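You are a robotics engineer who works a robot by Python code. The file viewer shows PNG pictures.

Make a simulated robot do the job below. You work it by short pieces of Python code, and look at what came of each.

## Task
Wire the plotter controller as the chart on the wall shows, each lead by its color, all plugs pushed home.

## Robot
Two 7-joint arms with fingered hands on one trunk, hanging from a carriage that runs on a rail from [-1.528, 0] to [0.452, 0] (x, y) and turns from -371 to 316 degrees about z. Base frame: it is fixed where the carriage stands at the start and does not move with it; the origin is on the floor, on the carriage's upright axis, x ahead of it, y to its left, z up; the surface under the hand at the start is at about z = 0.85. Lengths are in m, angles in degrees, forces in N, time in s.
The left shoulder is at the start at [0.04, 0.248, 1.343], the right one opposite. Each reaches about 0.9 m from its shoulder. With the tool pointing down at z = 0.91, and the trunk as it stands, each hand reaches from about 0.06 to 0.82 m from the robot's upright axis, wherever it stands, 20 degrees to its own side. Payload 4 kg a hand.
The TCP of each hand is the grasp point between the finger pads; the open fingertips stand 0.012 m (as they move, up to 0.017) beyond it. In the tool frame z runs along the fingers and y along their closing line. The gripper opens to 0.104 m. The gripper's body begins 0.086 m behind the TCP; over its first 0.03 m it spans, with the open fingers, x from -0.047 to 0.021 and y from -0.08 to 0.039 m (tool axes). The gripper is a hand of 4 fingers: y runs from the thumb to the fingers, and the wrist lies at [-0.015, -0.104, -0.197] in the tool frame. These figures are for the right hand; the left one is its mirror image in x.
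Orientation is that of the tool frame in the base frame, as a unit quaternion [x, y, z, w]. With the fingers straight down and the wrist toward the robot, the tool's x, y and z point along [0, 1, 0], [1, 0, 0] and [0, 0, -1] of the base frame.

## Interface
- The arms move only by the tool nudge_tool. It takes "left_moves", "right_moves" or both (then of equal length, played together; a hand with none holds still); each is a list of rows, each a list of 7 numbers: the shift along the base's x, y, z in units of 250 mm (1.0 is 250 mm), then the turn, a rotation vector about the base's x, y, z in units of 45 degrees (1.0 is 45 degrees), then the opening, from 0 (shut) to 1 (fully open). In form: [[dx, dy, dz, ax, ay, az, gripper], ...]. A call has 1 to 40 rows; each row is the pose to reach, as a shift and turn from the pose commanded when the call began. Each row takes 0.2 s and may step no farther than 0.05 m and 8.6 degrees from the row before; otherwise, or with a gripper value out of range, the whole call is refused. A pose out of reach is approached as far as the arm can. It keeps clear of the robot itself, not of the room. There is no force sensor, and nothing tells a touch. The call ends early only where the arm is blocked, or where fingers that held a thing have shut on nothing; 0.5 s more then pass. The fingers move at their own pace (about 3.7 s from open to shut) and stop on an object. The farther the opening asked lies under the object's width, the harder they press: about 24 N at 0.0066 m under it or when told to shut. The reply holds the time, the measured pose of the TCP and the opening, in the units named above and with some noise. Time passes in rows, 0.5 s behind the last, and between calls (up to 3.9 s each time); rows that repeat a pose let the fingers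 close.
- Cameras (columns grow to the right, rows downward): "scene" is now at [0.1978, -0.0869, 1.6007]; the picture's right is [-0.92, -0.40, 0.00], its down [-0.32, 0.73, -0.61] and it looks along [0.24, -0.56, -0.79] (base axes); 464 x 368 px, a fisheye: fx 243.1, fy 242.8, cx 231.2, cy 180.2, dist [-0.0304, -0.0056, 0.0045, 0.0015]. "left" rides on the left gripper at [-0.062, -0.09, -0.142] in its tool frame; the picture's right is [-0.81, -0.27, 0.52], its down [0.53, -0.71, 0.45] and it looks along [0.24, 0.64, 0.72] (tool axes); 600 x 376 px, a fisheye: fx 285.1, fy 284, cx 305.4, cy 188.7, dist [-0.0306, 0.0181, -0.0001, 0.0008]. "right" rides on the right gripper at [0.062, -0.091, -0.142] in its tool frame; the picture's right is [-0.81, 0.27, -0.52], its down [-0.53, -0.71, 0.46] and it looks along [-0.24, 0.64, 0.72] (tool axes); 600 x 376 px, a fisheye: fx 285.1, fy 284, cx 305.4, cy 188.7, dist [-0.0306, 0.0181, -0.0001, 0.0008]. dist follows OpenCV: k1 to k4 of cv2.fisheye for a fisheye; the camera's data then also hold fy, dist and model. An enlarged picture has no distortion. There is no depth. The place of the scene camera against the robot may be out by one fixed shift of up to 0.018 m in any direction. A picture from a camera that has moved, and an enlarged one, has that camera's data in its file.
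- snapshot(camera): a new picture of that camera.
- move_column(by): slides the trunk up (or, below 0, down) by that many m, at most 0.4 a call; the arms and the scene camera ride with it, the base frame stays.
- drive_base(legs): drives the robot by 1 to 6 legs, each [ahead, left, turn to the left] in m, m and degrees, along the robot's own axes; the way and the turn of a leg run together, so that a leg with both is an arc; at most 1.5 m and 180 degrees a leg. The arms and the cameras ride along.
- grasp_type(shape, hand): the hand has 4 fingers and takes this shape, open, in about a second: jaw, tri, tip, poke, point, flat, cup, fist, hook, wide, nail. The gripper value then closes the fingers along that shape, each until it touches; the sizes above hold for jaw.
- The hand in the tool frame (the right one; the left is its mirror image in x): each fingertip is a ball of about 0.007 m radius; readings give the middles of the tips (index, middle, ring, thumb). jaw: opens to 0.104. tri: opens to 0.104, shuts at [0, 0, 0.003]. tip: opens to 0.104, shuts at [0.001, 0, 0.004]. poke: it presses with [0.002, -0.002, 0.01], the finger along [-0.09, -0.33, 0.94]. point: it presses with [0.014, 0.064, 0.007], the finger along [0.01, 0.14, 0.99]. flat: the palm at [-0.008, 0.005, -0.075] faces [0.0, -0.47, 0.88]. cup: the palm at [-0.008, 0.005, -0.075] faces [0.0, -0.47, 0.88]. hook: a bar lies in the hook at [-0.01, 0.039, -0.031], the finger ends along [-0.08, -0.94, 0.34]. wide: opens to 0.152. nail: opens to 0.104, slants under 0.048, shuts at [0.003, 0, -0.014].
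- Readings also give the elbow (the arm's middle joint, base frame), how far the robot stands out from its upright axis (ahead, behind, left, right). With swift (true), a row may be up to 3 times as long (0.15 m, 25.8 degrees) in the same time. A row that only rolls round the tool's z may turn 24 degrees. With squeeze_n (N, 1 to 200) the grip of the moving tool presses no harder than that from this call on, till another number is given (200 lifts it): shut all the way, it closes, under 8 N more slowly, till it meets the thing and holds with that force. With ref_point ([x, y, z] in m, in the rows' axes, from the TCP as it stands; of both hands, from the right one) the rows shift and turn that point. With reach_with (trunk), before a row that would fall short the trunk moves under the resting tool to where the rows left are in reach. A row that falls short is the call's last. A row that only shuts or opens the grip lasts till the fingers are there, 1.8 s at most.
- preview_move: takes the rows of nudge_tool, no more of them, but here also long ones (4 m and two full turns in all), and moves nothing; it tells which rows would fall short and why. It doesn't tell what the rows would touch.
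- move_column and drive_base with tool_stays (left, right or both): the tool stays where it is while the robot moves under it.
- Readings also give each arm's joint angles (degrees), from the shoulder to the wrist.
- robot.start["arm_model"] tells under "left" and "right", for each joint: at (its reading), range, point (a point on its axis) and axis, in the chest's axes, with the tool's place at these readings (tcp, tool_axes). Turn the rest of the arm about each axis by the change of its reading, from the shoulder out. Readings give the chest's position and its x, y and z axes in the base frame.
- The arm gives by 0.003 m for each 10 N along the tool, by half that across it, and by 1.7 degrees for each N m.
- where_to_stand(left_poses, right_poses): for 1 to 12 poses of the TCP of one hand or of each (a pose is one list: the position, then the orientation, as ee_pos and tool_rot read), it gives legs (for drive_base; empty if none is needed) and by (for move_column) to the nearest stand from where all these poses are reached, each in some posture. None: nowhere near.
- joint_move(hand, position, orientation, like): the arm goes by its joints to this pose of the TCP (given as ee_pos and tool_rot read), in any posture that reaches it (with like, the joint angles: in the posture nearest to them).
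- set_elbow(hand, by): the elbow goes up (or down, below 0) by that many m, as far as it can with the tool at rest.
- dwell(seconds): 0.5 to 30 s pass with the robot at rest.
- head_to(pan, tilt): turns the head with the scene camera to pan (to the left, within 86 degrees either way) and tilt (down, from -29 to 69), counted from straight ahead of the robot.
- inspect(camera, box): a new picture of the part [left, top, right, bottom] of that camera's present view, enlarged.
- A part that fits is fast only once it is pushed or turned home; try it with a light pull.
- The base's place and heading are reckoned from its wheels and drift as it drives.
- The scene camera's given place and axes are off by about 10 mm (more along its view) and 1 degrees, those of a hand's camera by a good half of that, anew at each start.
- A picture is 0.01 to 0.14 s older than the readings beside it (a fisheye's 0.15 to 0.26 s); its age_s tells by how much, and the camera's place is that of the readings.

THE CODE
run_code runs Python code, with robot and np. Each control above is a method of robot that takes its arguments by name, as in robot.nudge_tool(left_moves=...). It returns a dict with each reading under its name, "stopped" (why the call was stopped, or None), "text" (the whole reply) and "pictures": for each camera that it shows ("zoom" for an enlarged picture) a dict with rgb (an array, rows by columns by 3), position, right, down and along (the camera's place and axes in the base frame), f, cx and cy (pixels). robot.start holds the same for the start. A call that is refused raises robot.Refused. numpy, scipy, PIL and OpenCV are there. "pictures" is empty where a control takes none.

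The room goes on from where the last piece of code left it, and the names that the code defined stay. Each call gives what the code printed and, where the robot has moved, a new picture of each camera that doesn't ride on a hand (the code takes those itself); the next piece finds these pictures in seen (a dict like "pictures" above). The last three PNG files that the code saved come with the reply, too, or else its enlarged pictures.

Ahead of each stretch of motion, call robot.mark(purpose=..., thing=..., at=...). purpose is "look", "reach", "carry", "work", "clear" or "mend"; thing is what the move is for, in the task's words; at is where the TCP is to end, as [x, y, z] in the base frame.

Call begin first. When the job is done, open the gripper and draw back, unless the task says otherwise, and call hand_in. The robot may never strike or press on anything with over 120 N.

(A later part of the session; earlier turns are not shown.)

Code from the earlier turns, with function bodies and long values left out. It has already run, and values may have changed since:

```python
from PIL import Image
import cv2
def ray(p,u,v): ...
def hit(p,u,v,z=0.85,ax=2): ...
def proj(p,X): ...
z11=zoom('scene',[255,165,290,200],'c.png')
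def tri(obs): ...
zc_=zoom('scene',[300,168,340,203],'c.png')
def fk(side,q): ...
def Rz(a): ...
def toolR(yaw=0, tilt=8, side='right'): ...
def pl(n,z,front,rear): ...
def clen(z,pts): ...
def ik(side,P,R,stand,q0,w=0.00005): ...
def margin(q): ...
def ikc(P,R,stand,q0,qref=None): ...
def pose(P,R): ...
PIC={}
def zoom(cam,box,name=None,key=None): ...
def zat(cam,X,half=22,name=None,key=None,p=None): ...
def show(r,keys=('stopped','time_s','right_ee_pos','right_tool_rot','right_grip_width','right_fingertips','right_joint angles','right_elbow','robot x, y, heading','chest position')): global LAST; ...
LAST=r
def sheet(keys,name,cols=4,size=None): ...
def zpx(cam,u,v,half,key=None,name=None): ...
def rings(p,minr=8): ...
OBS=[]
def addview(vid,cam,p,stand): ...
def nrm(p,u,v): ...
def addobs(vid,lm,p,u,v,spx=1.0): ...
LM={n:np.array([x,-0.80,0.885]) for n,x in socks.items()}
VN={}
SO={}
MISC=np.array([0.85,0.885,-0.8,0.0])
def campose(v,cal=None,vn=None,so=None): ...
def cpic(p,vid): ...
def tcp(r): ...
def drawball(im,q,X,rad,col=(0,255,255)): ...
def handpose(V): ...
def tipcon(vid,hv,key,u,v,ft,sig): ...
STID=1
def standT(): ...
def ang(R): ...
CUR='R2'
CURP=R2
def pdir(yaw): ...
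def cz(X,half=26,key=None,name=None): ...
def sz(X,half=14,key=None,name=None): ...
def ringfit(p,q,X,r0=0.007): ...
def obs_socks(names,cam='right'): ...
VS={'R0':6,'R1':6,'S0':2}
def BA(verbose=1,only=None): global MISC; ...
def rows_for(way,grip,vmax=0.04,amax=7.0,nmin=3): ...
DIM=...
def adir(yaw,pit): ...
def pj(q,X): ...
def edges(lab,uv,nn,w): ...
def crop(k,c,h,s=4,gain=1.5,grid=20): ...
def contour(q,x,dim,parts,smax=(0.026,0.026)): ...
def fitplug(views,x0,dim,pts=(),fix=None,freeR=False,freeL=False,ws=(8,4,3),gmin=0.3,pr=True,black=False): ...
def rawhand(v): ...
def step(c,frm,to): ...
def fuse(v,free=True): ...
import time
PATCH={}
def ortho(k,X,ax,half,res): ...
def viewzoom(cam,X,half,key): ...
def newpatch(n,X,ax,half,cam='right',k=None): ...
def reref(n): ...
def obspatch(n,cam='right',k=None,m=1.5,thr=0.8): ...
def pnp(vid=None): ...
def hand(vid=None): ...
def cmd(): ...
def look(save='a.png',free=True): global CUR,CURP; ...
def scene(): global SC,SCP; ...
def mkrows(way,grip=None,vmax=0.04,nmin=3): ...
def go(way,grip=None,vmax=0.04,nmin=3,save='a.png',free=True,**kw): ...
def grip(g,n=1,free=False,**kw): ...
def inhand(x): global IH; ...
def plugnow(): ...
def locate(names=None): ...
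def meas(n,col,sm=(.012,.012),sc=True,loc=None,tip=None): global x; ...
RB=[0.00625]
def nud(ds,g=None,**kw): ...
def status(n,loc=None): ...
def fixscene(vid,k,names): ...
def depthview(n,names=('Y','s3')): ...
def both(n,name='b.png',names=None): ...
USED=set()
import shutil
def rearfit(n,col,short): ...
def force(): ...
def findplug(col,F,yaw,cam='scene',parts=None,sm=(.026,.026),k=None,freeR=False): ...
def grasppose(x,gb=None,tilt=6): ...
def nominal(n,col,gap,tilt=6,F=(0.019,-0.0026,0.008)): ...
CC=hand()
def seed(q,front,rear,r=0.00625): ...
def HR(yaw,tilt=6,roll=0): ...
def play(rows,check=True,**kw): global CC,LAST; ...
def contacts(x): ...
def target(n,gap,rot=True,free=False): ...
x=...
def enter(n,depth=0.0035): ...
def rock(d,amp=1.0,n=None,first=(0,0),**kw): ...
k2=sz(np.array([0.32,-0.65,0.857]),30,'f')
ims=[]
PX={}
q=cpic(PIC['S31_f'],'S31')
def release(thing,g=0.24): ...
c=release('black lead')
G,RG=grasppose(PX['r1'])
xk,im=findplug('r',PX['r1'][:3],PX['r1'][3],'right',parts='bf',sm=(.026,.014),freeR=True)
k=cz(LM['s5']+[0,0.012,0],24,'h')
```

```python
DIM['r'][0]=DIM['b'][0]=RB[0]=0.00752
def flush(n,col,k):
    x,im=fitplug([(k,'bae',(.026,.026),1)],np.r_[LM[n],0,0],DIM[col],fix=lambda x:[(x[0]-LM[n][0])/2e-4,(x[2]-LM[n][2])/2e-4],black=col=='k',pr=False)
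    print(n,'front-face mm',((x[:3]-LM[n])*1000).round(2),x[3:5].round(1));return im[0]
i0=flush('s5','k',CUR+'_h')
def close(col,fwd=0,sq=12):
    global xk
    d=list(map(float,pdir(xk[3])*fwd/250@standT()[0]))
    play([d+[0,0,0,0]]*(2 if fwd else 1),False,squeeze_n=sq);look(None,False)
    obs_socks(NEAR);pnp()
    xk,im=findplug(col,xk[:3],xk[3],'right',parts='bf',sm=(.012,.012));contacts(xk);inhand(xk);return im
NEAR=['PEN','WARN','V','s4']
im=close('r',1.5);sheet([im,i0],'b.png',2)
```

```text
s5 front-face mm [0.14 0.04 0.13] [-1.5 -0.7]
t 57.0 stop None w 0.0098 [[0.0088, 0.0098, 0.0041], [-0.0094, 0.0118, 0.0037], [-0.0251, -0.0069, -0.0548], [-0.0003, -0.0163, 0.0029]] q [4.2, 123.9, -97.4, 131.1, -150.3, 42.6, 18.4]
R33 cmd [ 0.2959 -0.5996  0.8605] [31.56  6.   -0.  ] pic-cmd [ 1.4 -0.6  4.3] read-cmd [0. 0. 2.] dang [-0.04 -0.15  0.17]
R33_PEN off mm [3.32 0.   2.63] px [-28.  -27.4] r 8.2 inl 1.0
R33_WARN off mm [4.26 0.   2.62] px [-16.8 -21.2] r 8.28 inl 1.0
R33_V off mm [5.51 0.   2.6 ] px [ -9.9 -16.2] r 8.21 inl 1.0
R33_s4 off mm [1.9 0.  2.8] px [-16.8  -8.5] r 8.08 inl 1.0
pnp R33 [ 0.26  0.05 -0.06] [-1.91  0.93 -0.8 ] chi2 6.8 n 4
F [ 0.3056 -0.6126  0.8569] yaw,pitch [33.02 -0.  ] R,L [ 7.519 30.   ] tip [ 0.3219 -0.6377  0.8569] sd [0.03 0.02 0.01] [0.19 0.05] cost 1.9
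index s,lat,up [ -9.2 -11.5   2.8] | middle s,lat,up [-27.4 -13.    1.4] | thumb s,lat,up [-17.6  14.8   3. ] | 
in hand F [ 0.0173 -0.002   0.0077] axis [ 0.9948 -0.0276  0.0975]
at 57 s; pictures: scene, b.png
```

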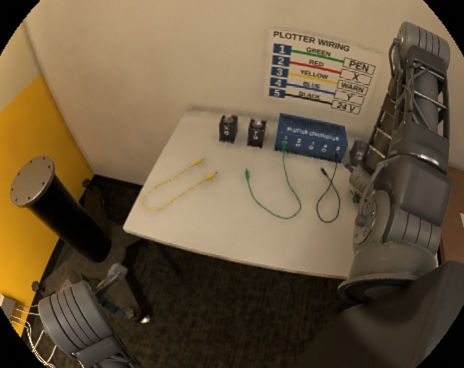

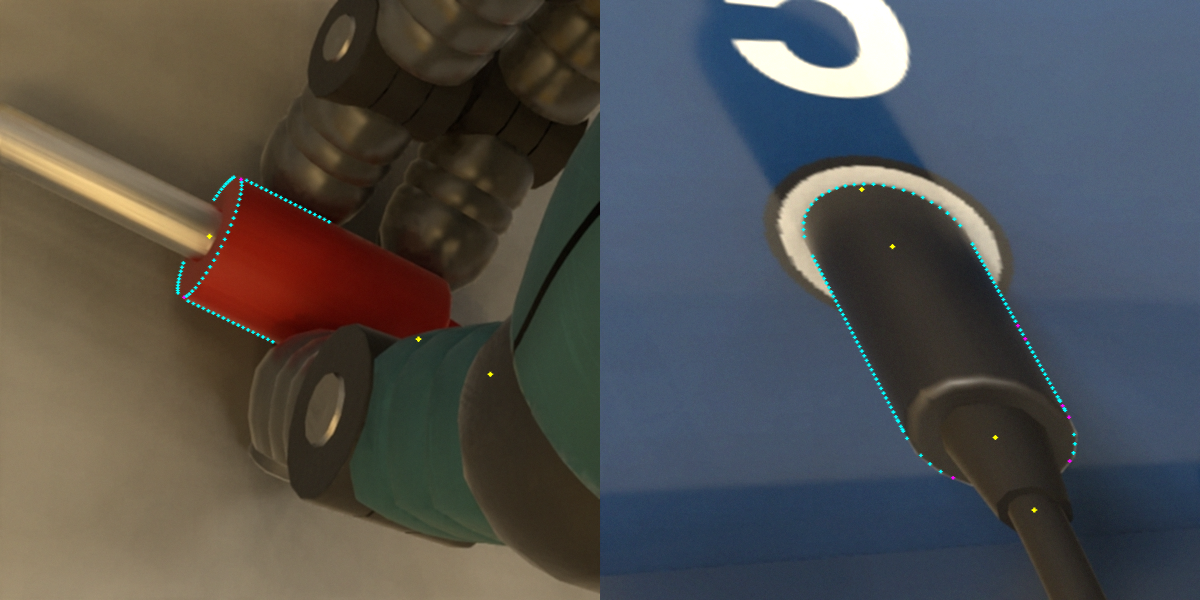

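```python
IH=(np.array([0.0173,-0.0015,0.0072]),np.array([0.993,-0.055,0.10])/np.linalg.norm([0.993,-0.055,0.10]),0.030)
T=target('s2',0.011,free=True);c=cmd()
robot.mark(purpose='carry',thing='red lead',at=T[0].tolist())
rows=mkrows([(c[0]+[0.002,0,0.025],c[1]),([0.40,-0.575,0.97],HR(18)),([0.515,-0.63,0.93],HR(2)),(T[0]+[0,0.02,0.002],T[1]),T],vmax=0.035)
rows=[[0,0,0.002/0.25,0,0,0,0]]+rows
play(rows);look()
meas('s2','r')
```

```text
t 60.4 stop None w 0.0112 [[0.0081, 0.0107, 0.0049], [-0.0094, 0.0123, 0.0027], [-0.0253, -0.0045, -0.0665], [-0.0005, -0.013, 0.0022]] q [-4.4, 108.2, -42.4, 93.9, -83.7, 79.0, -8.9]
R34 cmd [ 0.5315 -0.7164  0.8947] [-3.35  5.75 -0.06] pic-cmd [ 2.3 -1.1  1.1] read-cmd [ 0.5 -0.7  0.7] dang [-0.14 -0.08 -0.06]
[('t0', 0.99, [0.3, -3.1, -0.0]), ('t1', 0.98, [-0.0, -3.3, 0.0]), ('t2', 0.97, [-0.4, -3.4, 0.0]), ('t3', 0.98, [-0.9, -3.6, 0.0]), ('t4', 0.98, [-1.3, -3.6, 0.0]), ('t5', 0.98, [-1.6, -3.7, 0.0])]
pnp R34 [ 0.27 -0.07 -0.18] [-0.69  2.3  -0.71] chi2 34.4 n 6
pred tip-sock [ 0.18 13.87 -0.36] [-0.43 -0.31]
F [ 0.532  -0.7314  0.8885] yaw,pitch [-1.45 -0.11] R,L [ 7.52 30.  ] tip [ 0.5312 -0.7613  0.8884] sd [0.24 0.12 0.43] [0.14 0.16] cost 3.7
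F [ 0.5323 -0.7315  0.889 ] yaw,pitch [-1.51 -0.15] R,L [ 7.506 30.   ] tip [ 0.5315 -0.7615  0.8889] sd [0.08 0.04 0.14] [0.12 0.15] cost 7.3
meas tip-sock [-0.34 13.91 -0.32]
at 60 s; pictures: scene, a.png, b.png
```

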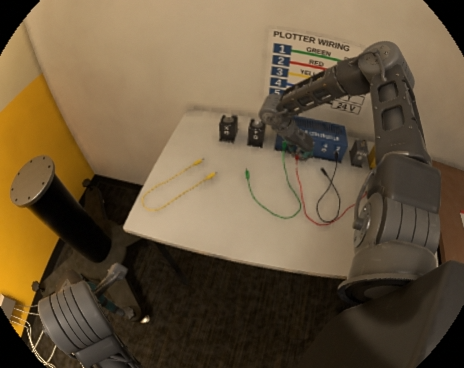

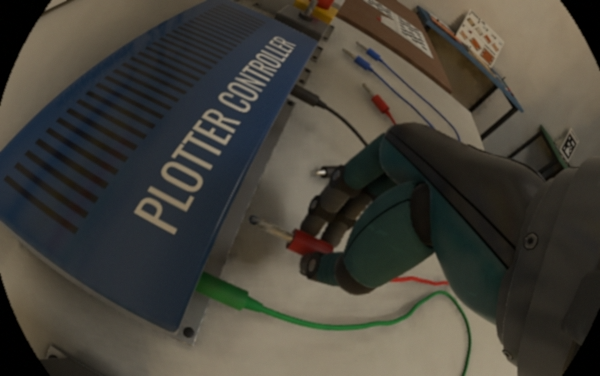

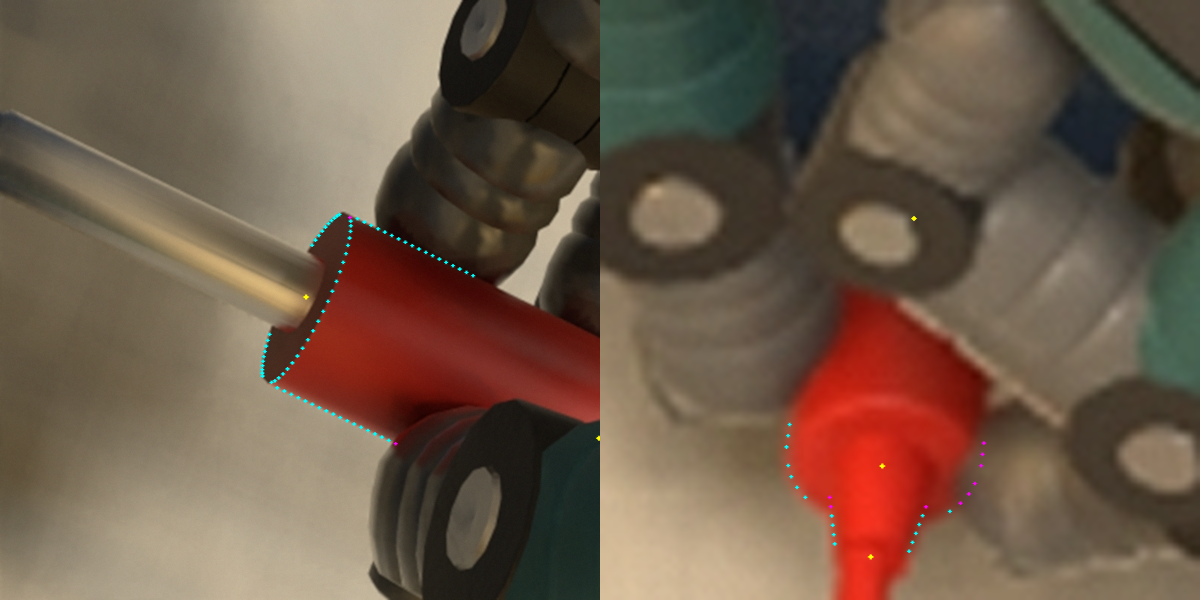

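```python
def tipview(x):
    t=x[:3]+adir(*x[3:5])*x[6];k=cz(t,20,'t');im=crop(k,pj(cpic(PIC[k],CUR),t),75,4,1.6,20);print('tip px',pj(cpic(PIC[k],CUR),t));cv2.circle(im,(302,302),2,(255,255,0),-1);return im
Image.fromarray(tipview(x)).save('a.png')
```

```text
tip px [300.9911 297.9879]
at 60 s; pictures: a.png
```

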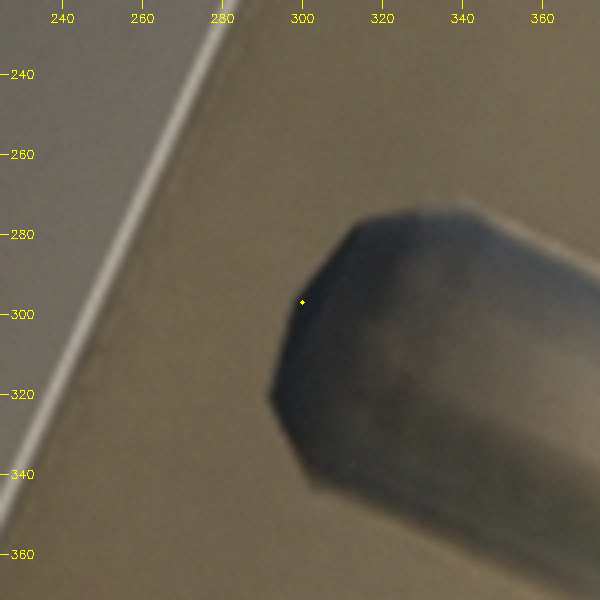

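```python
DIM['r'][2]=DIM['b'][2]=x[6]=0.0298;inhand(x)
robot.mark(purpose='work',thing='red lead',at=target('s2',-x[6])[0].tolist())
enter('s2',0.004);status('s2');force()
```

```text
in hand F [ 0.0173 -0.0015  0.0072] axis [ 0.9946 -0.0363  0.0974]
t 61.7 stop None w 0.0112 [[0.0081, 0.0107, 0.0049], [-0.0094, 0.0123, 0.0027], [-0.0253, -0.0045, -0.0665], [-0.0005, -0.013, 0.0022]] q [-4.9, 107.0, -41.7, 90.6, -84.7, 79.4, -12.1]
R35 cmd [ 0.5307 -0.7345  0.8949] [-2.03  5.9  -0.07] pic-cmd [ 3.2 -0.2  1.4] read-cmd [ 1.8  0.6 -0.1] dang [-0.16 -0.24 -0.08]
[('t0', 0.98, [1.8, -0.7, -0.0]), ('t1', 0.97, [1.5, -0.7, -0.0]), ('t2', 0.97, [1.2, -0.8, -0.0]), ('t3', 0.98, [0.8, -0.8, -0.0]), ('t4', 0.98, [0.4, -0.8, -0.0]), ('t5', 0.99, [0.0, -0.9, -0.0])]
pnp R35 [ 0.06 -0.08 -0.05] [-2.25  0.49 -0.7 ] chi2 6.5 n 6
pred tip-sock [ 0.2 -5.9 -0. ] [-0.15  0.02] hand-cmd [ 0.5  0.9 -0.1]
pnp S35 [ 0. -0.  0.] [ 0.01  0.   -0.  ] chi2 0.0 n 1
gauge N (x,y) -2 0
at 62 s; pictures: scene, b.png
```

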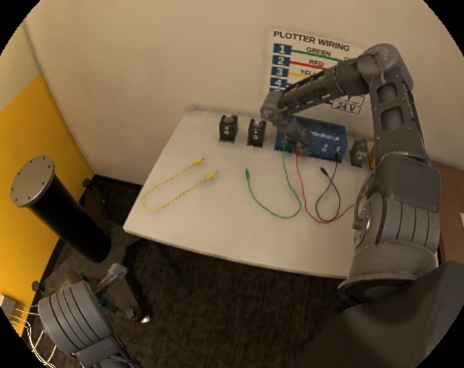

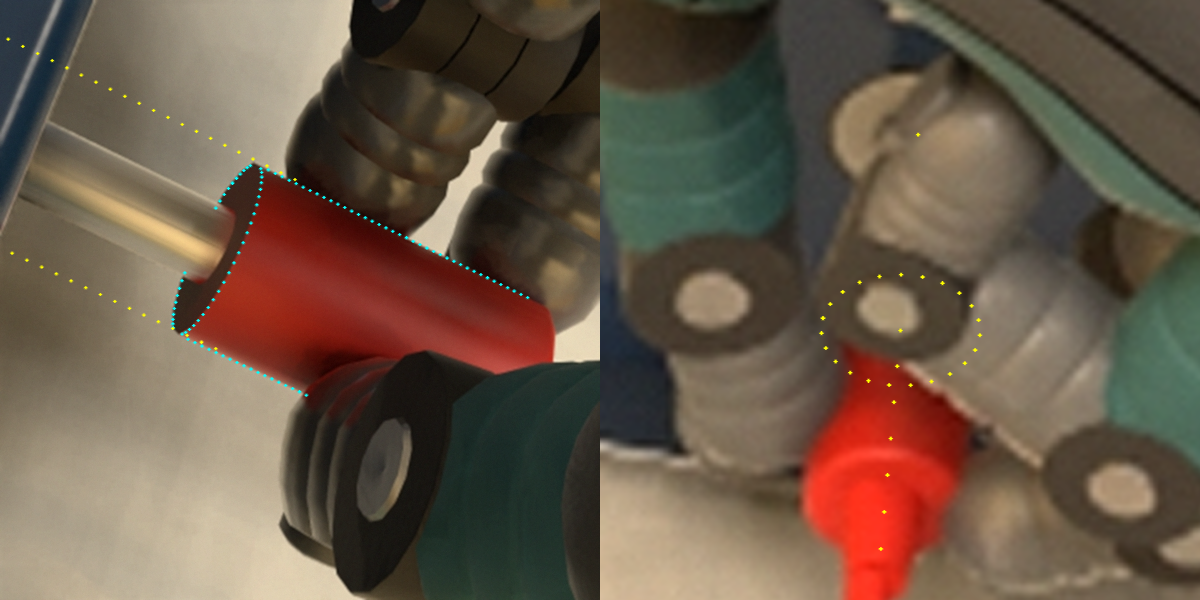

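```python
nud([(0,-4,0),(0,-9,0),(0,-14,0.2),(0,-18,0.5),(0,-21.5,1.0),(0,-24,1.4)],squeeze_n=200);status('s2');force()
```

```text
t 63.5 stop None w 0.0084 [[0.0074, 0.0102, 0.0038], [-0.0089, 0.0098, 0.0025], [-0.0253, -0.0045, -0.0665], [-0.0013, -0.013, 0.0027]] q [-5.4, 105.0, -39.9, 85.5, -85.4, 80.9, -16.0]
R36 cmd [ 0.5307 -0.7585  0.8963] [-2.03  5.9  -0.07] pic-cmd [2.  3.5 0.8] read-cmd [ 0.2  5.4 -1.5] dang [-0.02 -0.63 -0.02]
[('t0', 0.98, [0.4, 0.2, 0.0]), ('t1', 0.97, [0.1, 0.0, 0.0]), ('t2', 0.96, [-0.3, -0.2, 0.0]), ('t3', 0.97, [-0.7, -0.4, 0.0]), ('t4', 0.98, [-1.1, -0.6, 0.0]), ('t5', 0.98, [-1.4, -0.8, 0.0])]
pnp R36 [-0.04 -0.05 -0.32] [-0.93 -0.26 -0.85] chi2 3.7 n 6
pred tip-sock [  0.18 -26.24  -0.04] [-0.28 -0.28] hand-cmd [ 0.6  4.6 -1.3]
pnp S36 [-0.02  0.01 -0.01] [-0.01 -0.01  0.02] chi2 0.0 n 1
gauge N (x,y) -2 22
at 64 s; pictures: scene, b.png
```

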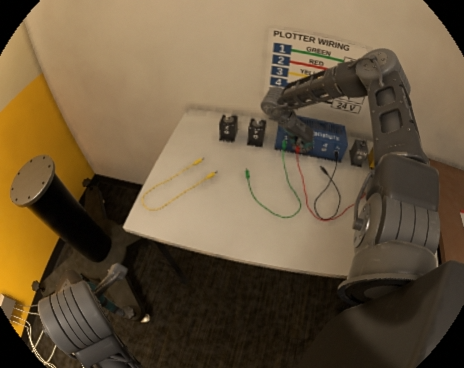

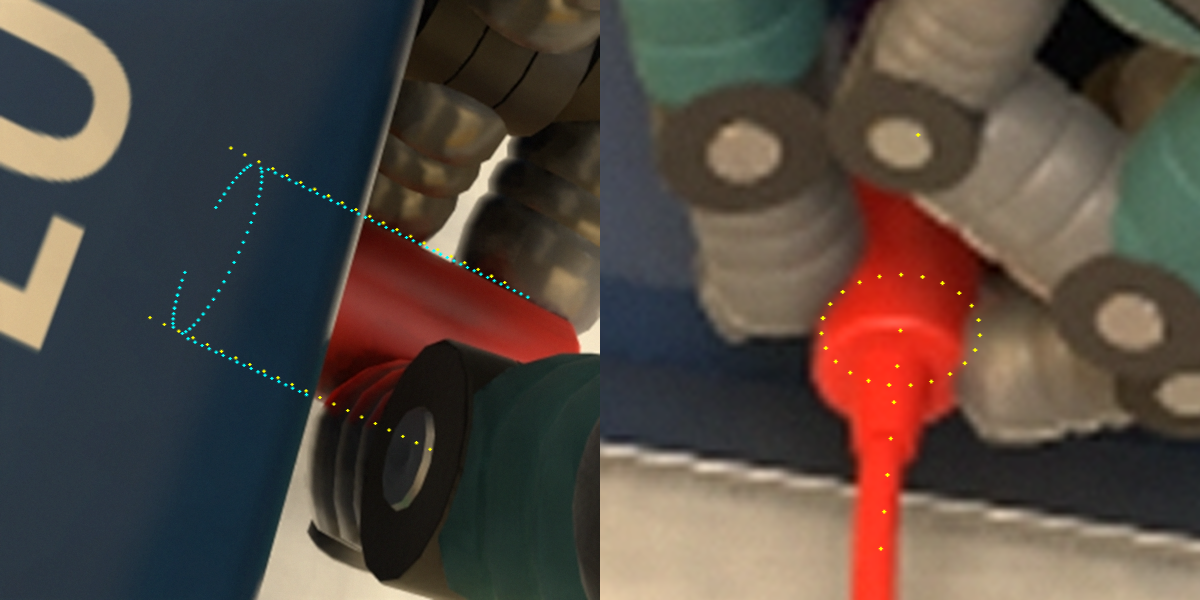

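```python
rock((-0.3,-6.5,0.9),amp=0.6,n=5);status('s2');force()
```

```text
t 65.0 stop None w 0.0084 [[0.0074, 0.0102, 0.0038], [-0.0089, 0.0098, 0.0025], [-0.0253, -0.0045, -0.0665], [-0.0022, -0.0112, 0.0023]] q [-5.5, 104.6, -39.5, 84.4, -85.8, 81.0, -17.1]
R37 cmd [ 0.5304 -0.765   0.8972] [-2.03  5.9  -0.07] pic-cmd [ 2.4  5.2 -0.9] read-cmd [ 2.1  4.7 -1.7] dang [ 0.3  -0.59 -0.14]
[('t0', 0.98, [1.5, -0.1, -0.0]), ('t1', 0.97, [1.4, -0.1, -0.0]), ('t2', 0.97, [1.4, -0.2, -0.0]), ('t3', 0.97, [1.3, -0.3, -0.0]), ('t4', 0.98, [1.2, -0.4, -0.0]), ('t5', 0.98, [1.2, -0.4, -0.0])]
pnp R37 [-0.   -0.01 -0.11] [-1.61  0.01 -0.17] chi2 3.1 n 6
pred tip-sock [  0.5  -32.19   0.7 ] [ 0.26 -0.27] hand-cmd [ 0.8  5.1 -1.5]
pnp S37 [ 0.01 -0.01  0.01] [ 0.01  0.01 -0.01] chi2 0.0 n 1
gauge N (x,y) 0 22
at 65 s; pictures: scene, b.png
```

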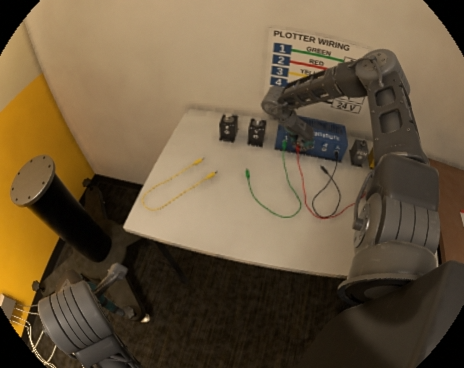

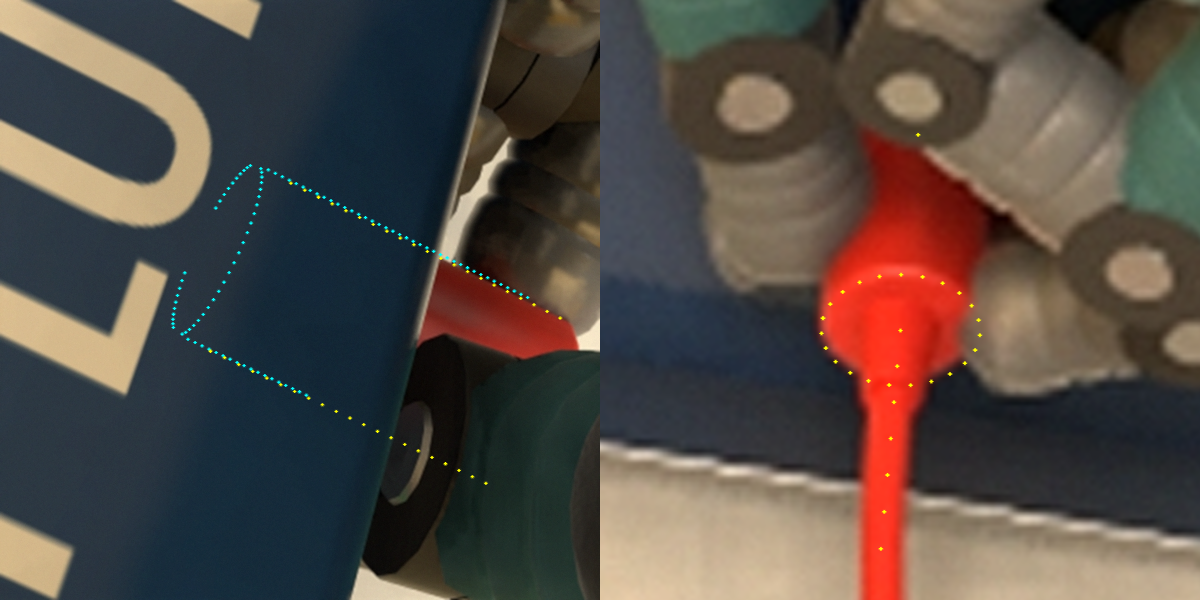

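```python
def pull(n,dz=-2.2,loc=None):
    nud([(0,3.5,dz*.45),(0,6.5,dz*.85),(0,7.8,dz)]);status(n,loc);force();USED.add(n)
pull('s2')
k=cz(PX['r2'][:3],24,'f');q=cpic(PIC[k],CUR);im=np.clip(q['rgb']*1.5,0,255).astype(np.uint8)
for t in pj(q,contour(q,PX['r2'],DIM['r'],'bf')[0]): cv2.circle(im,tuple(np.round(t).astype(int)),1,(0,255,255),-1)
sheet([im,CUR],'a.png',2)
```

```text
t 65.8 stop None w 0.0084 [[0.0074, 0.0102, 0.0038], [-0.0089, 0.0098, 0.0025], [-0.0253, -0.0045, -0.0665], [-0.001, -0.0124, 0.0023]] q [-5.5, 105.0, -40.0, 85.5, -86.0, 80.4, -15.9]
R38 cmd [ 0.5304 -0.7572  0.895 ] [-2.03  5.9  -0.07] pic-cmd [ 3.7 -1.2  1.9] read-cmd [ 1.2 -0.3  1. ] dang [ 0.4  -0.13 -0.11]
[('t0', 0.98, [1.5, 1.2, 0.0]), ('t1', 0.96, [1.2, 1.1, 0.0]), ('t2', 0.96, [0.9, 0.9, 0.0]), ('t3', 0.98, [0.5, 0.8, 0.0]), ('t4', 0.98, [0.1, 0.8, 0.0]), ('t5', 0.98, [-0.3, 0.7, 0.0])]
pnp R38 [-0.12 -0.09 -0.16] [-2.06 -0.92 -0.64] chi2 6.9 n 6
pred tip-sock [  0.56 -31.29   1.  ] [0.32 0.29] hand-cmd [ 0.8 -1.7  0.6]
pnp S38 [ 0.02  0.   -0.01] [-0.01  0.02 -0.02] chi2 0.1 n 1
gauge N (x,y) 2 -2
at 66 s; pictures: scene, b.png, a.png
```

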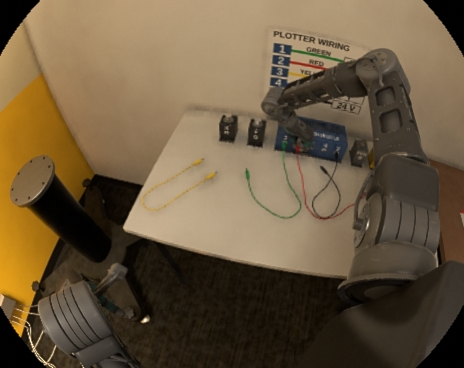

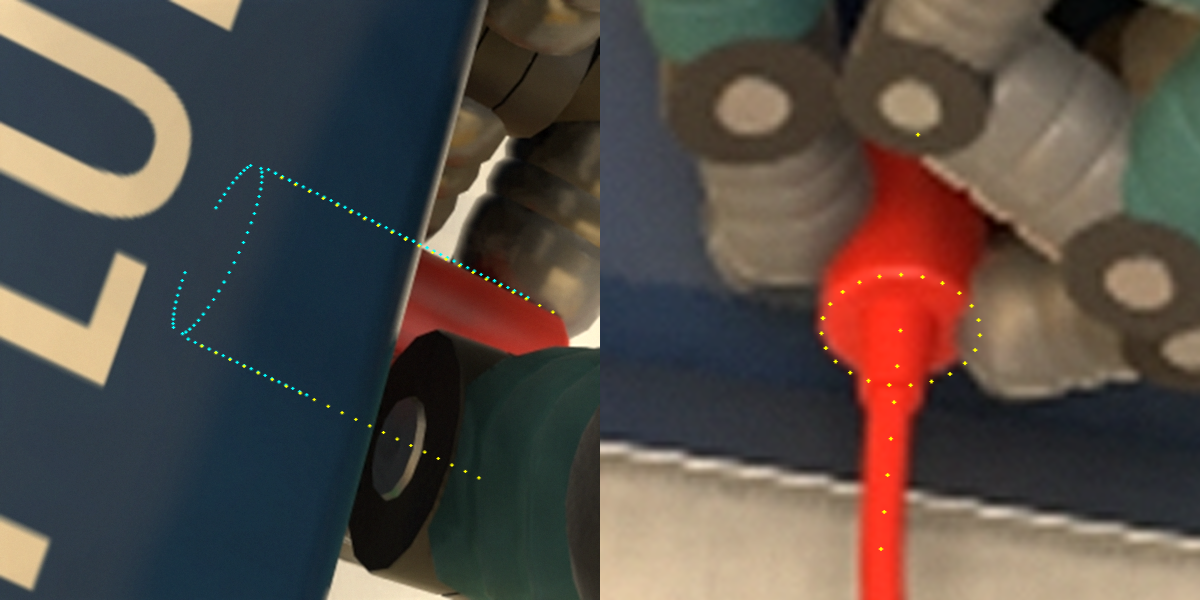

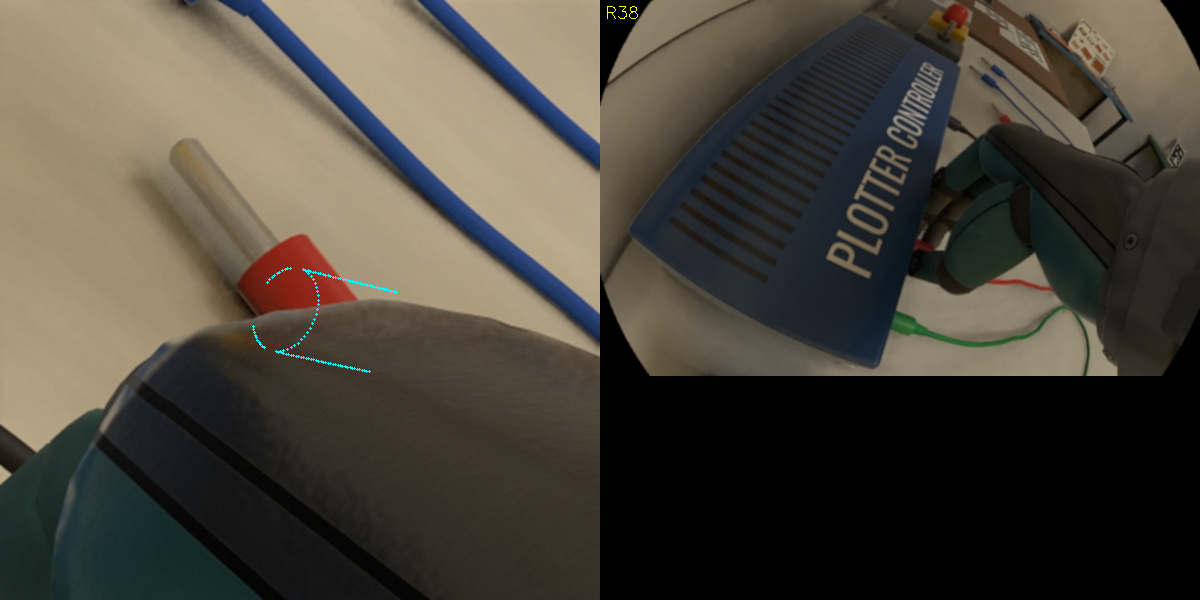

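```python
t_,yw=seed(q,(186,148),(270,264),0.0075);F=hit(q,270,264,MISC[0]+0.0075);print(t_,F,yw,np.linalg.norm(t_-F))
xk=np.r_[F,yw,0];GB=0.0172
c=release('red lead')
G,RG=grasppose(xk)
robot.mark(purpose='reach',thing='red lead',at=G.tolist())
go([(c[0]+[-0.002,0.01,0.026],c[1]),([0.42,-0.69,0.945],HR(-4)),(G+[0.02,-0.005,0.045],RG),(G+[0,0,0.02],RG)],vmax=0.042)
obs_socks(['PEN','WARN','V']);pnp()
xk,im=findplug('r',xk[:3],xk[3],'right',parts='bf',sm=(.022,.012));sheet([im],'b.png',1)
```

```text
[ 0.2161 -0.6797  0.8569] [ 0.2371 -0.6593  0.8569] -45.803478548519756 0.029293136598054353
t 67.1 stop None w 0.0256 [[0.0087, 0.0201, 0.0043], [-0.009, 0.0202, 0.0046], [-0.0256, -0.0066, -0.0558], [-0.0002, -0.0209, 0.0029]] q [-5.5, 105.1, -40.1, 85.7, -85.8, 80.5, -15.8]
t 70.3 stop None w 0.0256 [[0.0087, 0.0201, 0.0043], [-0.009, 0.0202, 0.0046], [-0.0258, -0.0072, -0.0552], [-0.0002, -0.0209, 0.0029]] q [12.2, 120.3, -97.9, 97.6, -49.6, 54.0, -12.1]
R39 cmd [ 0.2487 -0.6466  0.8807] [-47.8   6.   -0. ] pic-cmd [ 3.1  0.5 -0.1] read-cmd [ 0.1 -0.1 -1.6] dang [ 0.08 -0.13 -0.18]
R39_PEN off mm [0.18 0.   3.48] px [-11.3  16.6] r 7.9 inl 0.69
R39_WARN off mm [-0.77  0.    1.54] px [ -9.1 -21.9] r 7.32 inl 0.19
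R39_V off mm [-1.19  0.   -2.16] px [ 5.9 11.1] r 7.24 inl 0.21
pnp R39 [ 0.06  0.04 -0.  ] [-0.3   0.38 -0.08] chi2 1.3 n 1
F [ 0.2352 -0.6595  0.8569] yaw,pitch [-40.86   0.01] R,L [ 7.497 29.8  ] tip [ 0.2157 -0.682   0.8569] sd [0.02 0.03 0.02] [0.15 0.05] cost 5.6
at 70 s; pictures: scene, a.png, b.png
```

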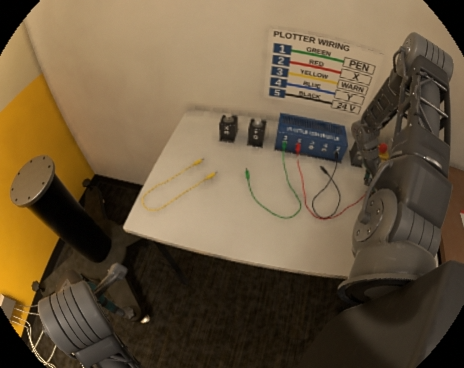

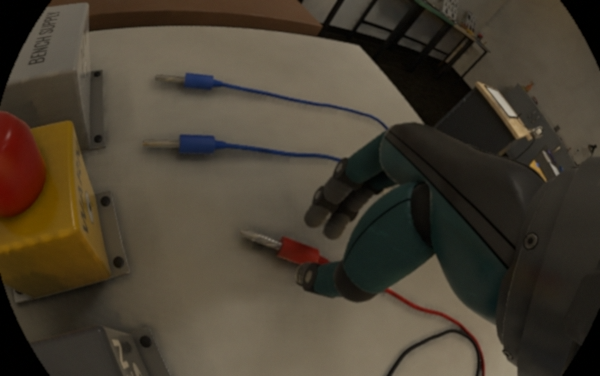

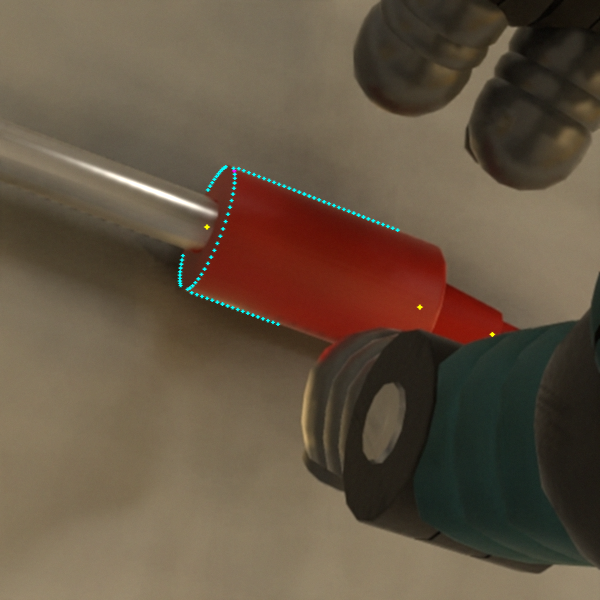

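```python
OBS[:]=[o for o in OBS if o[0]!='R39'];VN.pop('R39')
for n in('b1','b2'):
    q=cpic(CURP,CUR);fr,re=dict(b1=((181,145),(216,145)),b2=((186,79),(213,82)))[n];PX[n],im=findplug('b',*seed(q,fr,re,0.0075),'right',parts='bar')
xk,im=findplug('r',xk[:3],xk[3],'right',parts='bf',sm=(.022,.012))
G,RG=grasppose(xk);G[2]-=0.0002
go([(G,RG)],vmax=0.012,free=False,save=None)
NEAR=[];im=close('r');sheet([im],'b.png',1)
```

```text
F [ 0.1351 -0.7035  0.8568] yaw,pitch [-13.18   0.01] R,L [ 7.465 29.8  ] tip [ 0.1283 -0.7325  0.8568] sd [0.04 0.03 0.02] [0.14 0.05] cost 26.9
F [ 0.0577 -0.6821  0.8569] yaw,pitch [-15.27   0.  ] R,L [ 7.492 29.8  ] tip [ 0.0498 -0.7109  0.8569] sd [0.07 0.06 0.02] [0.19 0.05] cost 38.7
F [ 0.2357 -0.6601  0.8569] yaw,pitch [-40.88   0.01] R,L [ 7.496 29.8  ] tip [ 0.2162 -0.6826  0.8569] sd [0.02 0.03 0.02] [0.15 0.05] cost 6.1
t 71.6 stop None w 0.0255 [[0.0092, 0.0195, 0.0044], [-0.0086, 0.0175, 0.0029], [-0.0258, -0.0072, -0.0552], [-0.0002, -0.0209, 0.0029]] q [11.0, 118.0, -97.9, 97.8, -53.2, 50.7, -12.5]
R40 cmd [ 0.2462 -0.6464  0.8605] [-42.88   6.    -0.  ] pic-cmd [2.6 0.  1.4] read-cmd [-0.5  2.   1.4] dang [-0.03 -0.3  -0.01]
t 73.2 stop None w 0.0112 [[0.0097, 0.0106, 0.0035], [-0.0096, 0.0124, 0.0034], [-0.0259, -0.0066, -0.0597], [0.0, -0.0137, 0.0028]] q [11.0, 117.9, -97.9, 97.7, -53.2, 50.6, -12.5]
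R41 cmd [ 0.2462 -0.6464  0.8605] [-42.88   6.    -0.  ] pic-cmd [ 0.4 -1.   1.8] read-cmd [ 0.1 -0.9  2.1] dang [-0.02 -0.17  0.01]
no obs
F [ 0.2362 -0.6595  0.8569] yaw,pitch [-40.81   0.02] R,L [ 7.539 29.8  ] tip [ 0.2167 -0.6821  0.8569] sd [0.02 0.03 0.02] [0.21 0.05] cost 6.2
index s,lat,up [ -6.3 -11.2   3. ] | middle s,lat,up [-25.6 -12.2   1.2] | thumb s,lat,up [-15.2  13.5   2.8] | 
in hand F [ 0.0153 -0.0008  0.0071] axis [ 0.9942 -0.0366  0.1011]
at 73 s; pictures: scene, b.png
```

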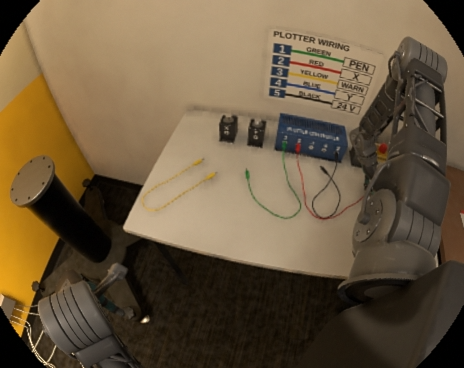

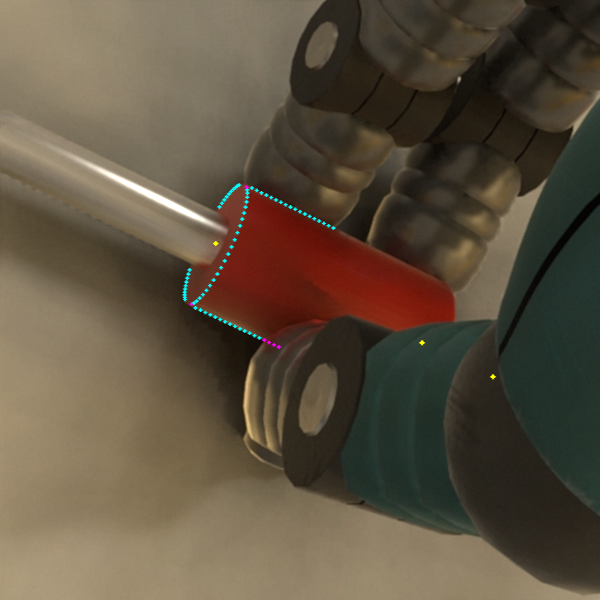

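```python
for h in(8,14,20,26):
    st=(0.4445,h,1.253);print(h)
    for n,P_,R_ in[('X',[0.803,-0.766,0.896],HR(-2)),('Y',[0.693,-0.766,0.896],HR(-2)),('g1',[0.69,-0.616,0.86],HR(16)),('y1',[0.875,-0.635,0.86],HR(-43)),('y2',[0.815,-0.585,0.86],HR(-45)),('s3',[0.481,-0.766,0.896],HR(-3))]:
        qq,e,el=ikc(P_,R_,st,np.array([5,105,-55,80,-80,78,-15.]));print('  ',n,qq.round(),round(e,4),el,round(margin(qq)))
```

```text
8
   X [ 63.  80. -91.  44. -95.  99. -24.] 0.0001 [ 0.6406 -0.5399  1.213 ] 16
   Y [-10. 105. -48.  70. -69.  78. -21.] 0.0 [ 0.594  -0.5518  1.3128] 37
   g1 [ -3. 112. -53. 107. -87.  69.  -0.] 0.0 [ 0.585  -0.5449  1.3481] 35
   y1 [ 66.  66. -97.  34. -66. 104.  17.] 0.0001 [ 0.7004 -0.5024  1.1859] 11
   y2 [ 48.  85. -77.  69. -66.  96.  34.] 0.0001 [ 0.6123 -0.5505  1.2175] 19
   s3 [ -6. 119. -88.  89. -51.  46. -34.] 0.0 [ 0.5738 -0.5352  1.3804] 28
14
   X [ 29.  89. -62.  48. -89.  95. -24.] 0.0001 [ 0.65   -0.5384  1.2296] 20
   Y [ -4. 109. -67.  71. -58.  70. -26.] 0.0 [ 0.6365 -0.5336  1.3314] 38
   g1 [  3. 116. -68. 108. -84.  61.  -1.] 0.0 [ 0.623  -0.5253  1.369 ] 31
   y1 [ 57.  77. -90.  41. -64. 101.  18.] 0.0001 [ 0.7012 -0.5111  1.1982] 14
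   y2 [ -7.  96. -37.  72. -53.  86.  28.] 0.0001 [ 0.6474 -0.5399  1.2658] 29
   s3 [-13. 116. -96.  87. -31.  38. -48.] 0.0 [ 0.6397 -0.5215  1.3658] 31
20
   X [ -7.  98. -54.  50. -62.  83. -28.] 0.0001 [ 0.6976 -0.5176  1.2726] 32
   Y [ -5. 111. -81.  71. -45.  63. -33.] 0.0 [ 0.6858 -0.5107  1.3392] 36
   g1 [  2. 119. -78. 109. -79.  51.  -4.] 0.0 [ 0.6711 -0.4986  1.3856] 28
   y1 [ 34.  86. -73.  46. -59.  98.  16.] 0.0001 [ 0.7116 -0.5092  1.2146] 17
   y2 [ -3. 104. -57.  74. -38.  78.  19.] 0.0 [ 0.6953 -0.5148  1.3046] 37
   s3 [ -20.  111. -104.   85.   -7.   34.  -67.] 0.0 [ 0.6956 -0.5073  1.3365] 36
26
   X [ -7. 101. -75.  50. -44.  75. -35.] 0.0 [ 0.7421 -0.4917  1.2855] 40
   Y [-11. 110. -92.  69. -28.  56. -43.] 0.0 [ 0.7402 -0.4835  1.332 ] 37
   g1 [ -4. 121. -85. 109. -71.  40.  -9.] 0.0 [ 0.7305 -0.4643  1.3924] 26
   y1 [ -1.  93. -58.  48. -40.  91.   9.] 0.0001 [ 0.7465 -0.491   1.245 ] 24
   y2 [ -2. 108. -72.  75. -26.  73.  10.] 0.0 [ 0.7397 -0.4861  1.3235] 39
   s3 [ -27.  102. -111.   81.   19.   36.  -86.] 0.0 [ 0.7394 -0.4919  1.2951] 36
at 73 s; pictures: none, as the robot has not moved
```

```python
def turn(a):
    global CC,STID
    r0=LAST;A0=np.array(r0['chest axes']);r=robot.drive_base(legs=[[0,0,a]]);show(r,('stopped','time_s','right_ee_pos','right_grip_width','robot x, y, heading','chest position'))
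    A1=np.array(r['chest axes']);d=np.degrees(np.arctan2(A1[0,1],A1[0,0])-np.arctan2(A0[0,1],A0[0,0]));c=np.array([0.4447,-0.0003,0])
    CC=(Rz(d)@(CC[0]-c)+c,Rz(d)@CC[1]);SO[STID+1]=SO.get(STID,np.zeros(3)).copy();STID+=1;look()
c=cmd()
robot.mark(purpose='carry',thing='red lead',at=[0.803,-0.716,0.895])
go([(c[0]+[0.002,0.002,0.025],c[1]),([0.35,-0.57,1.01],HR(-35)),([0.55,-0.56,1.07],HR(-22))],vmax=0.04,save=None)
if LAST['stopped'] is None: turn(22)
```

```text
t 76.2 stop None w 0.0102 [[0.0096, 0.0105, 0.0047], [-0.0088, 0.0115, 0.003], [-0.0247, -0.0045, -0.0659], [-0.0009, -0.0143, 0.0029]] q [16.4, 129.3, -40.1, 121.3, -58.2, 94.6, 16.4]
R42 cmd [ 0.55 -0.56  1.07] [-22.   6.  -0.] pic-cmd [2.9 0.  1. ] read-cmd [2.3 0.3 0.5] dang [-0.05 -0.05  0.08]
stopped None
time_s 77.9
right_ee_pos [0.7507, -0.4817, 1.0704]
right_grip_width 0.0101
robot x, y, heading [0.4442, -0.001, 11.5]
chest position [0.4442, 0.0, 1.2533]
R43 cmd [ 0.7503 -0.4809  1.07  ] [-0.2  6.  -0. ] pic-cmd [ 2.5 -2.   1.2] read-cmd [ 0.4 -0.8  0.4] dang [-0.1  -0.12  0.04]
at 78 s; pictures: scene, a.png
```

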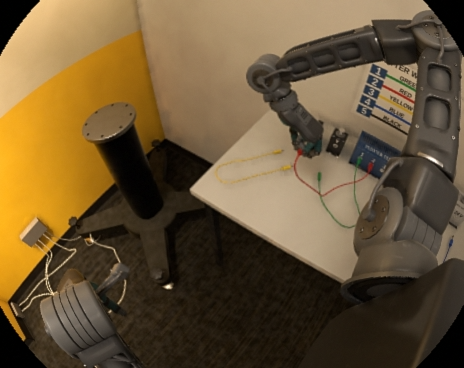

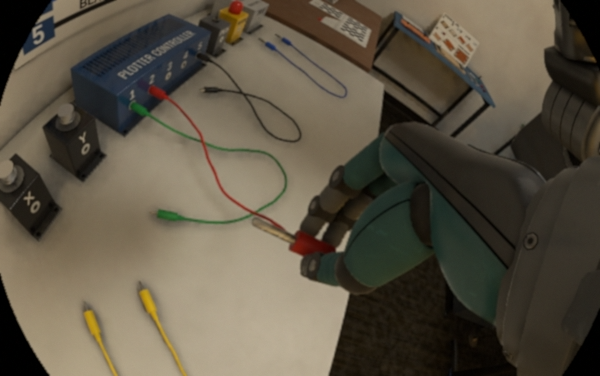

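```python
obs_socks(['X','Y','s3','s4','PEN','WARN','V']);print([obspatch(n) for n in PATCH]);obs_socks(['Y'],'scene');print([obspatch(n,'scene') for n in('t0','t1')])
VS[CUR]=2;VS['S43']=0.15
KEY=['S0','S1','S3','S6','R0','R1','R2','R3','R6','R22','R32','R43','S43']
t0=time.time();BA(2,KEY);print(time.time()-t0)
```

```text
R43_X off mm [-1.76  0.    2.64] px [  2.1 -12.9] r 8.33 inl 1.0
R43_Y off mm [-0.72  0.    3.02] px [ -1.8 -13.7] r 8.3 inl 1.0
R43_s3 off mm [1.29 0.   3.37] px [ -4.  -11.9] r 8.08 inl 1.0
R43_s4 off mm [1.83 0.   3.5 ] px [ -4.2 -11.3] r 8.08 inl 0.99
R43_PEN off mm [3.8  0.   3.73] px [-4.8 -9.3] r 8.2 inl 0.9
R43_WARN off mm [5.1  0.   3.93] px [-4.9 -8.7] r 8.08 inl 0.72
R43_V off mm [-2.19  0.   -2.2 ] px [0.7 5.3] r 6.7 inl 0.19
[('t0', 0.98, [-2.3, -2.4, 0.0]), ('t1', 0.97, [-2.3, -2.4, 0.0]), ('t2', 0.97, [-2.4, -2.5, 0.0]), ('t3', 0.98, [-2.5, -2.5, 0.0]), ('t4', 0.98, [-2.5, -2.5, 0.0]), ('t5', 0.98, [-2.6, -2.6, 0.0])]
S43_Y off mm [-4.51 -0.    2.07] px [10.3  0.6] r 8.39 inl 1.0
[('t0', 0.97, [-4.3, -2.5, 0.0]), ('t1', 0.96, [-4.3, -2.6, 0.0])]
chi2 39.2 n 475 165
scene [-0.1957 -0.3312  0.3103] [-0.002   0.0155  0.0026 -0.0001]
right [ 0.1092 -0.1352  0.0887] [-0.0066 -0.0033 -0.005  -0.0006]
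stands {0: array([ 0.0011,  0.0014, -0.0007]), 2: array([0.0022, 0.0015, 0.0013])}
table,sockz,y,slope [ 0.8499  0.8897 -0.775  -0.0033] [0.001  0.0009 0.0006 0.0031]
PEN [ 0.2819 -0.7744  0.8897] [0.0011 0.001  0.0009]
V [ 0.0715 -0.7738  0.8897] [0.0016 0.0016 0.0009]
WARN [ 0.1917 -0.7742  0.8897] [0.0013 0.0012 0.0009]
X [ 0.8031 -0.7761  0.8897] [0.0009 0.001  0.001 ]
Y [ 0.6926 -0.7757  0.8896] [0.0008 0.0007 0.0009]
g1t [ 0.6988 -0.6447  0.8561] [0.0007 0.0007 0.001 ]
g2t [ 0.6225 -0.6688  0.8561] [0.0007 0.0006 0.001 ]
k1t [ 0.5092 -0.7042  0.856 ] [0.0008 0.0007 0.001 ]
s1 [ 0.5824 -0.7754  0.8897] [0.0007 0.0006 0.0009]
s2 [ 0.5323 -0.7752  0.8897] [0.0008 0.0006 0.0009]
s3 [ 0.4821 -0.775   0.8897] [0.0008 0.0006 0.0009]
s4 [ 0.4321 -0.7748  0.8897] [0.0009 0.0007 0.0009]
s5 [ 0.382  -0.7747  0.8897] [0.0009 0.0008 0.0009]
t0 [ 0.5766 -0.799   0.9351] [0.0008 0.0006 0.0009]
t1 [ 0.5422 -0.799   0.9351] [0.0008 0.0006 0.0009]
t2 [ 0.5028 -0.799   0.9351] [0.0008 0.0006 0.0009]
t3 [ 0.4634 -0.799   0.935 ] [0.0009 0.0007 0.0009]
t4 [ 0.424  -0.7989  0.935 ] [0.0009 0.0007 0.0009]
t5 [ 0.3945 -0.7989  0.935 ] [0.001  0.0008 0.0009]
y1t [ 0.8578 -0.6568  0.8561] [0.0013 0.0013 0.0011]
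y2t [ 0.7951 -0.607   0.8561] [0.001  0.001  0.0011]
R0 [0.2 0.1 0.3 0.2 0.4] [-0.14  0.1  -0.11] [-0.4 -0.1  0.3]
R1 [0.1 0.2 0.  0.3] [-0.15 -0.03  0.08] [ 0.1 -0.1  0.5]
R2 [0.2 1.1 0.2 0.1 0.7 0.5 0.3 0.1 0.6 0.7] [0.06 0.   0.04] [ 0.1 -0.  -0.4]
R22 [0.3 0.3 0.2 0.2 0.4 0.6 0.3 0.2 0.3] [-0.1   0.06 -0.13] [-0.6  1.  -0.9]
R3 [0.7 0.4 0.4 0.2 0.6 0.7 1.3] [-0.17  0.02 -0.01] [-0.1 -0.2  1.2]
R32 [0.  0.  0.  0.2] [ 0.08  0.08 -0.05] [-0.4  0.2 -0.3]
R43 [0.2 0.5 0.  0.2 0.1 0.1 0.1 0.2 0.1 0.2 0.2 0.1] [-0.   -0.04 -0.1 ] [-1.  -0.6 -0.5]
R6 [0.5 0.7 0.5 0.5 0.2 0.  0.2 0.3 0.1 0.3 0.1] [ 0.05 -0.08  0.04] [ 0.5 -0.  -0.4]
S0 [0.3 0.3 0.2 0.1 0.1 0.1 0.3 0.1 0.1 0.  0.3 0.5 0.5 0.7 0.3 0.5 0.3 0.3 0.  0.1] [0.02 0.   0.01] [ 0.  0. -0.]
S1 [0.2 0.2 0.2 0.1 0.2 0.1 0.3 0.1 0.1 0.4 0.7 0.5 0.6 0.3 0.3 0.2 0.3 0.3 0.3] [-0.  0. -0.] [-0.  0.  0.]
S3 [0.1 0.2 0.2] [ 0.  0. -0.] [-0.  0.  0.]
S43 [0.4 0.2 0.2] [ 0.01 -0.    0.  ] [ 0.  0. -0.]
S6 [0.3 0.3] [-0.  0. -0.] [-0. -0.  0.]
0.36386632919311523
at 79 s; pictures: 584_zoom.png, 585_zoom.png, 586_zoom.png
```

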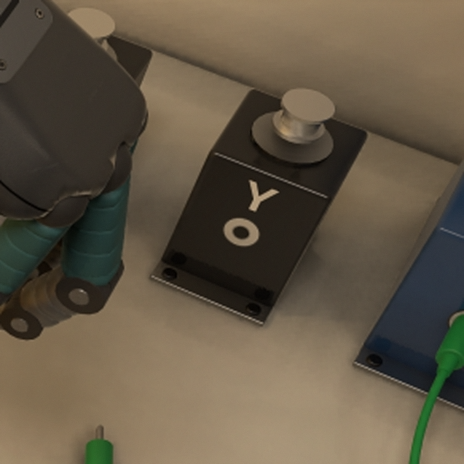

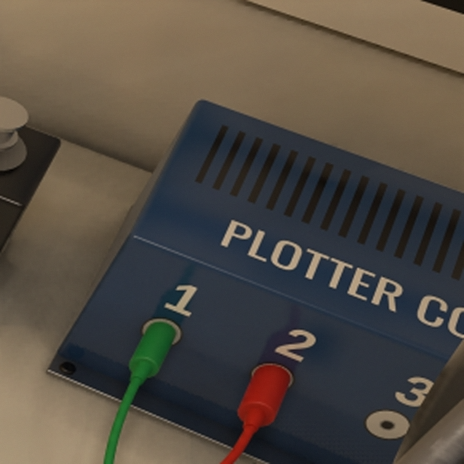

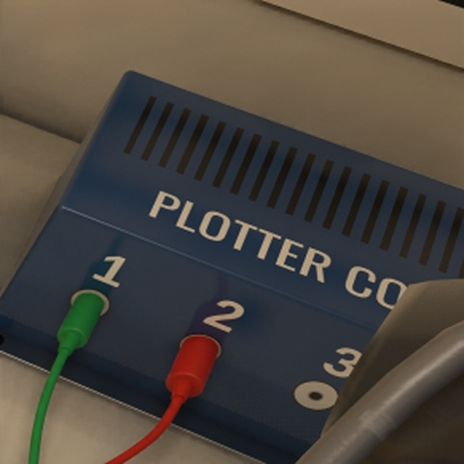

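```python
for n in PATCH: reref(n)
xp=plugnow();k1=cz(xp[:3],30,'p');x,i3=fitplug([(k1,'bf',(.008,.012),1)],xp,DIM['r']);inhand(x)
T=target('X',0.040,free=True);c=cmd()
go([([0.79,-0.56,0.965],T[1]),(T[0]+[0,0.03,0.003],T[1]),T],vmax=0.035)
obs_socks(['X','Y']);meas('X','r',(.008,.012))
```

```text
F [ 0.7543 -0.4956  1.0636] yaw,pitch [2.49 0.7 ] R,L [ 7.52 29.8 ] tip [ 0.7555 -0.5254  1.064 ] sd [0.26 0.11 0.45] [0.15 0.16] cost 2.4
in hand F [ 0.0147 -0.0013  0.0078] axis [ 0.9947 -0.0483  0.0913]
t 81.1 stop None w 0.009 [[0.0096, 0.0105, 0.0047], [-0.0092, 0.0116, 0.0027], [-0.0247, -0.0045, -0.0659], [0.0001, -0.0143, 0.0033]] q [-0.2, 95.5, -36.9, 68.8, -81.6, 93.6, -9.5]
R44 cmd [ 0.8028 -0.6909  0.8961] [-2.96  5.24  0.02] pic-cmd [ 3.9 -1.6  0.8] read-cmd [ 0.4 -0.9 -0.8] dang [ 0.1  -0.08 -0.03]
R44_X off mm [0.66 0.   3.28] px [  2.  -15.3] r 6.97 inl 0.15
R44_Y off mm [ 2.03  0.   -0.39] px [-7.6 12.7] r 7.58 inl 0.24
[('t0', 0.98, [1.3, 1.5, 0.0]), None, None, None, None, None]
pnp R44 [-0.05  0.05  0.13] [ 0.01 -0.42  0.15] chi2 2.4 n 1
pred tip-sock [ 1.13 38.63  0.19] [-0.    0.01]
F [ 0.8039 -0.708   0.8896] yaw,pitch [0.35 0.26] R,L [ 7.52 29.8 ] tip [ 0.8041 -0.7378  0.8897] sd [0.26 0.13 0.45] [0.15 0.17] cost 2.1
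F [ 0.8036 -0.7078  0.889 ] yaw,pitch [0.41 0.33] R,L [ 7.533 29.8  ] tip [ 0.8038 -0.7376  0.8892] sd [0.08 0.04 0.12] [0.15 0.16] cost 4.5
meas tip-sock [ 0.76 38.55 -0.46]
at 81 s; pictures: scene, a.png, b.png
```

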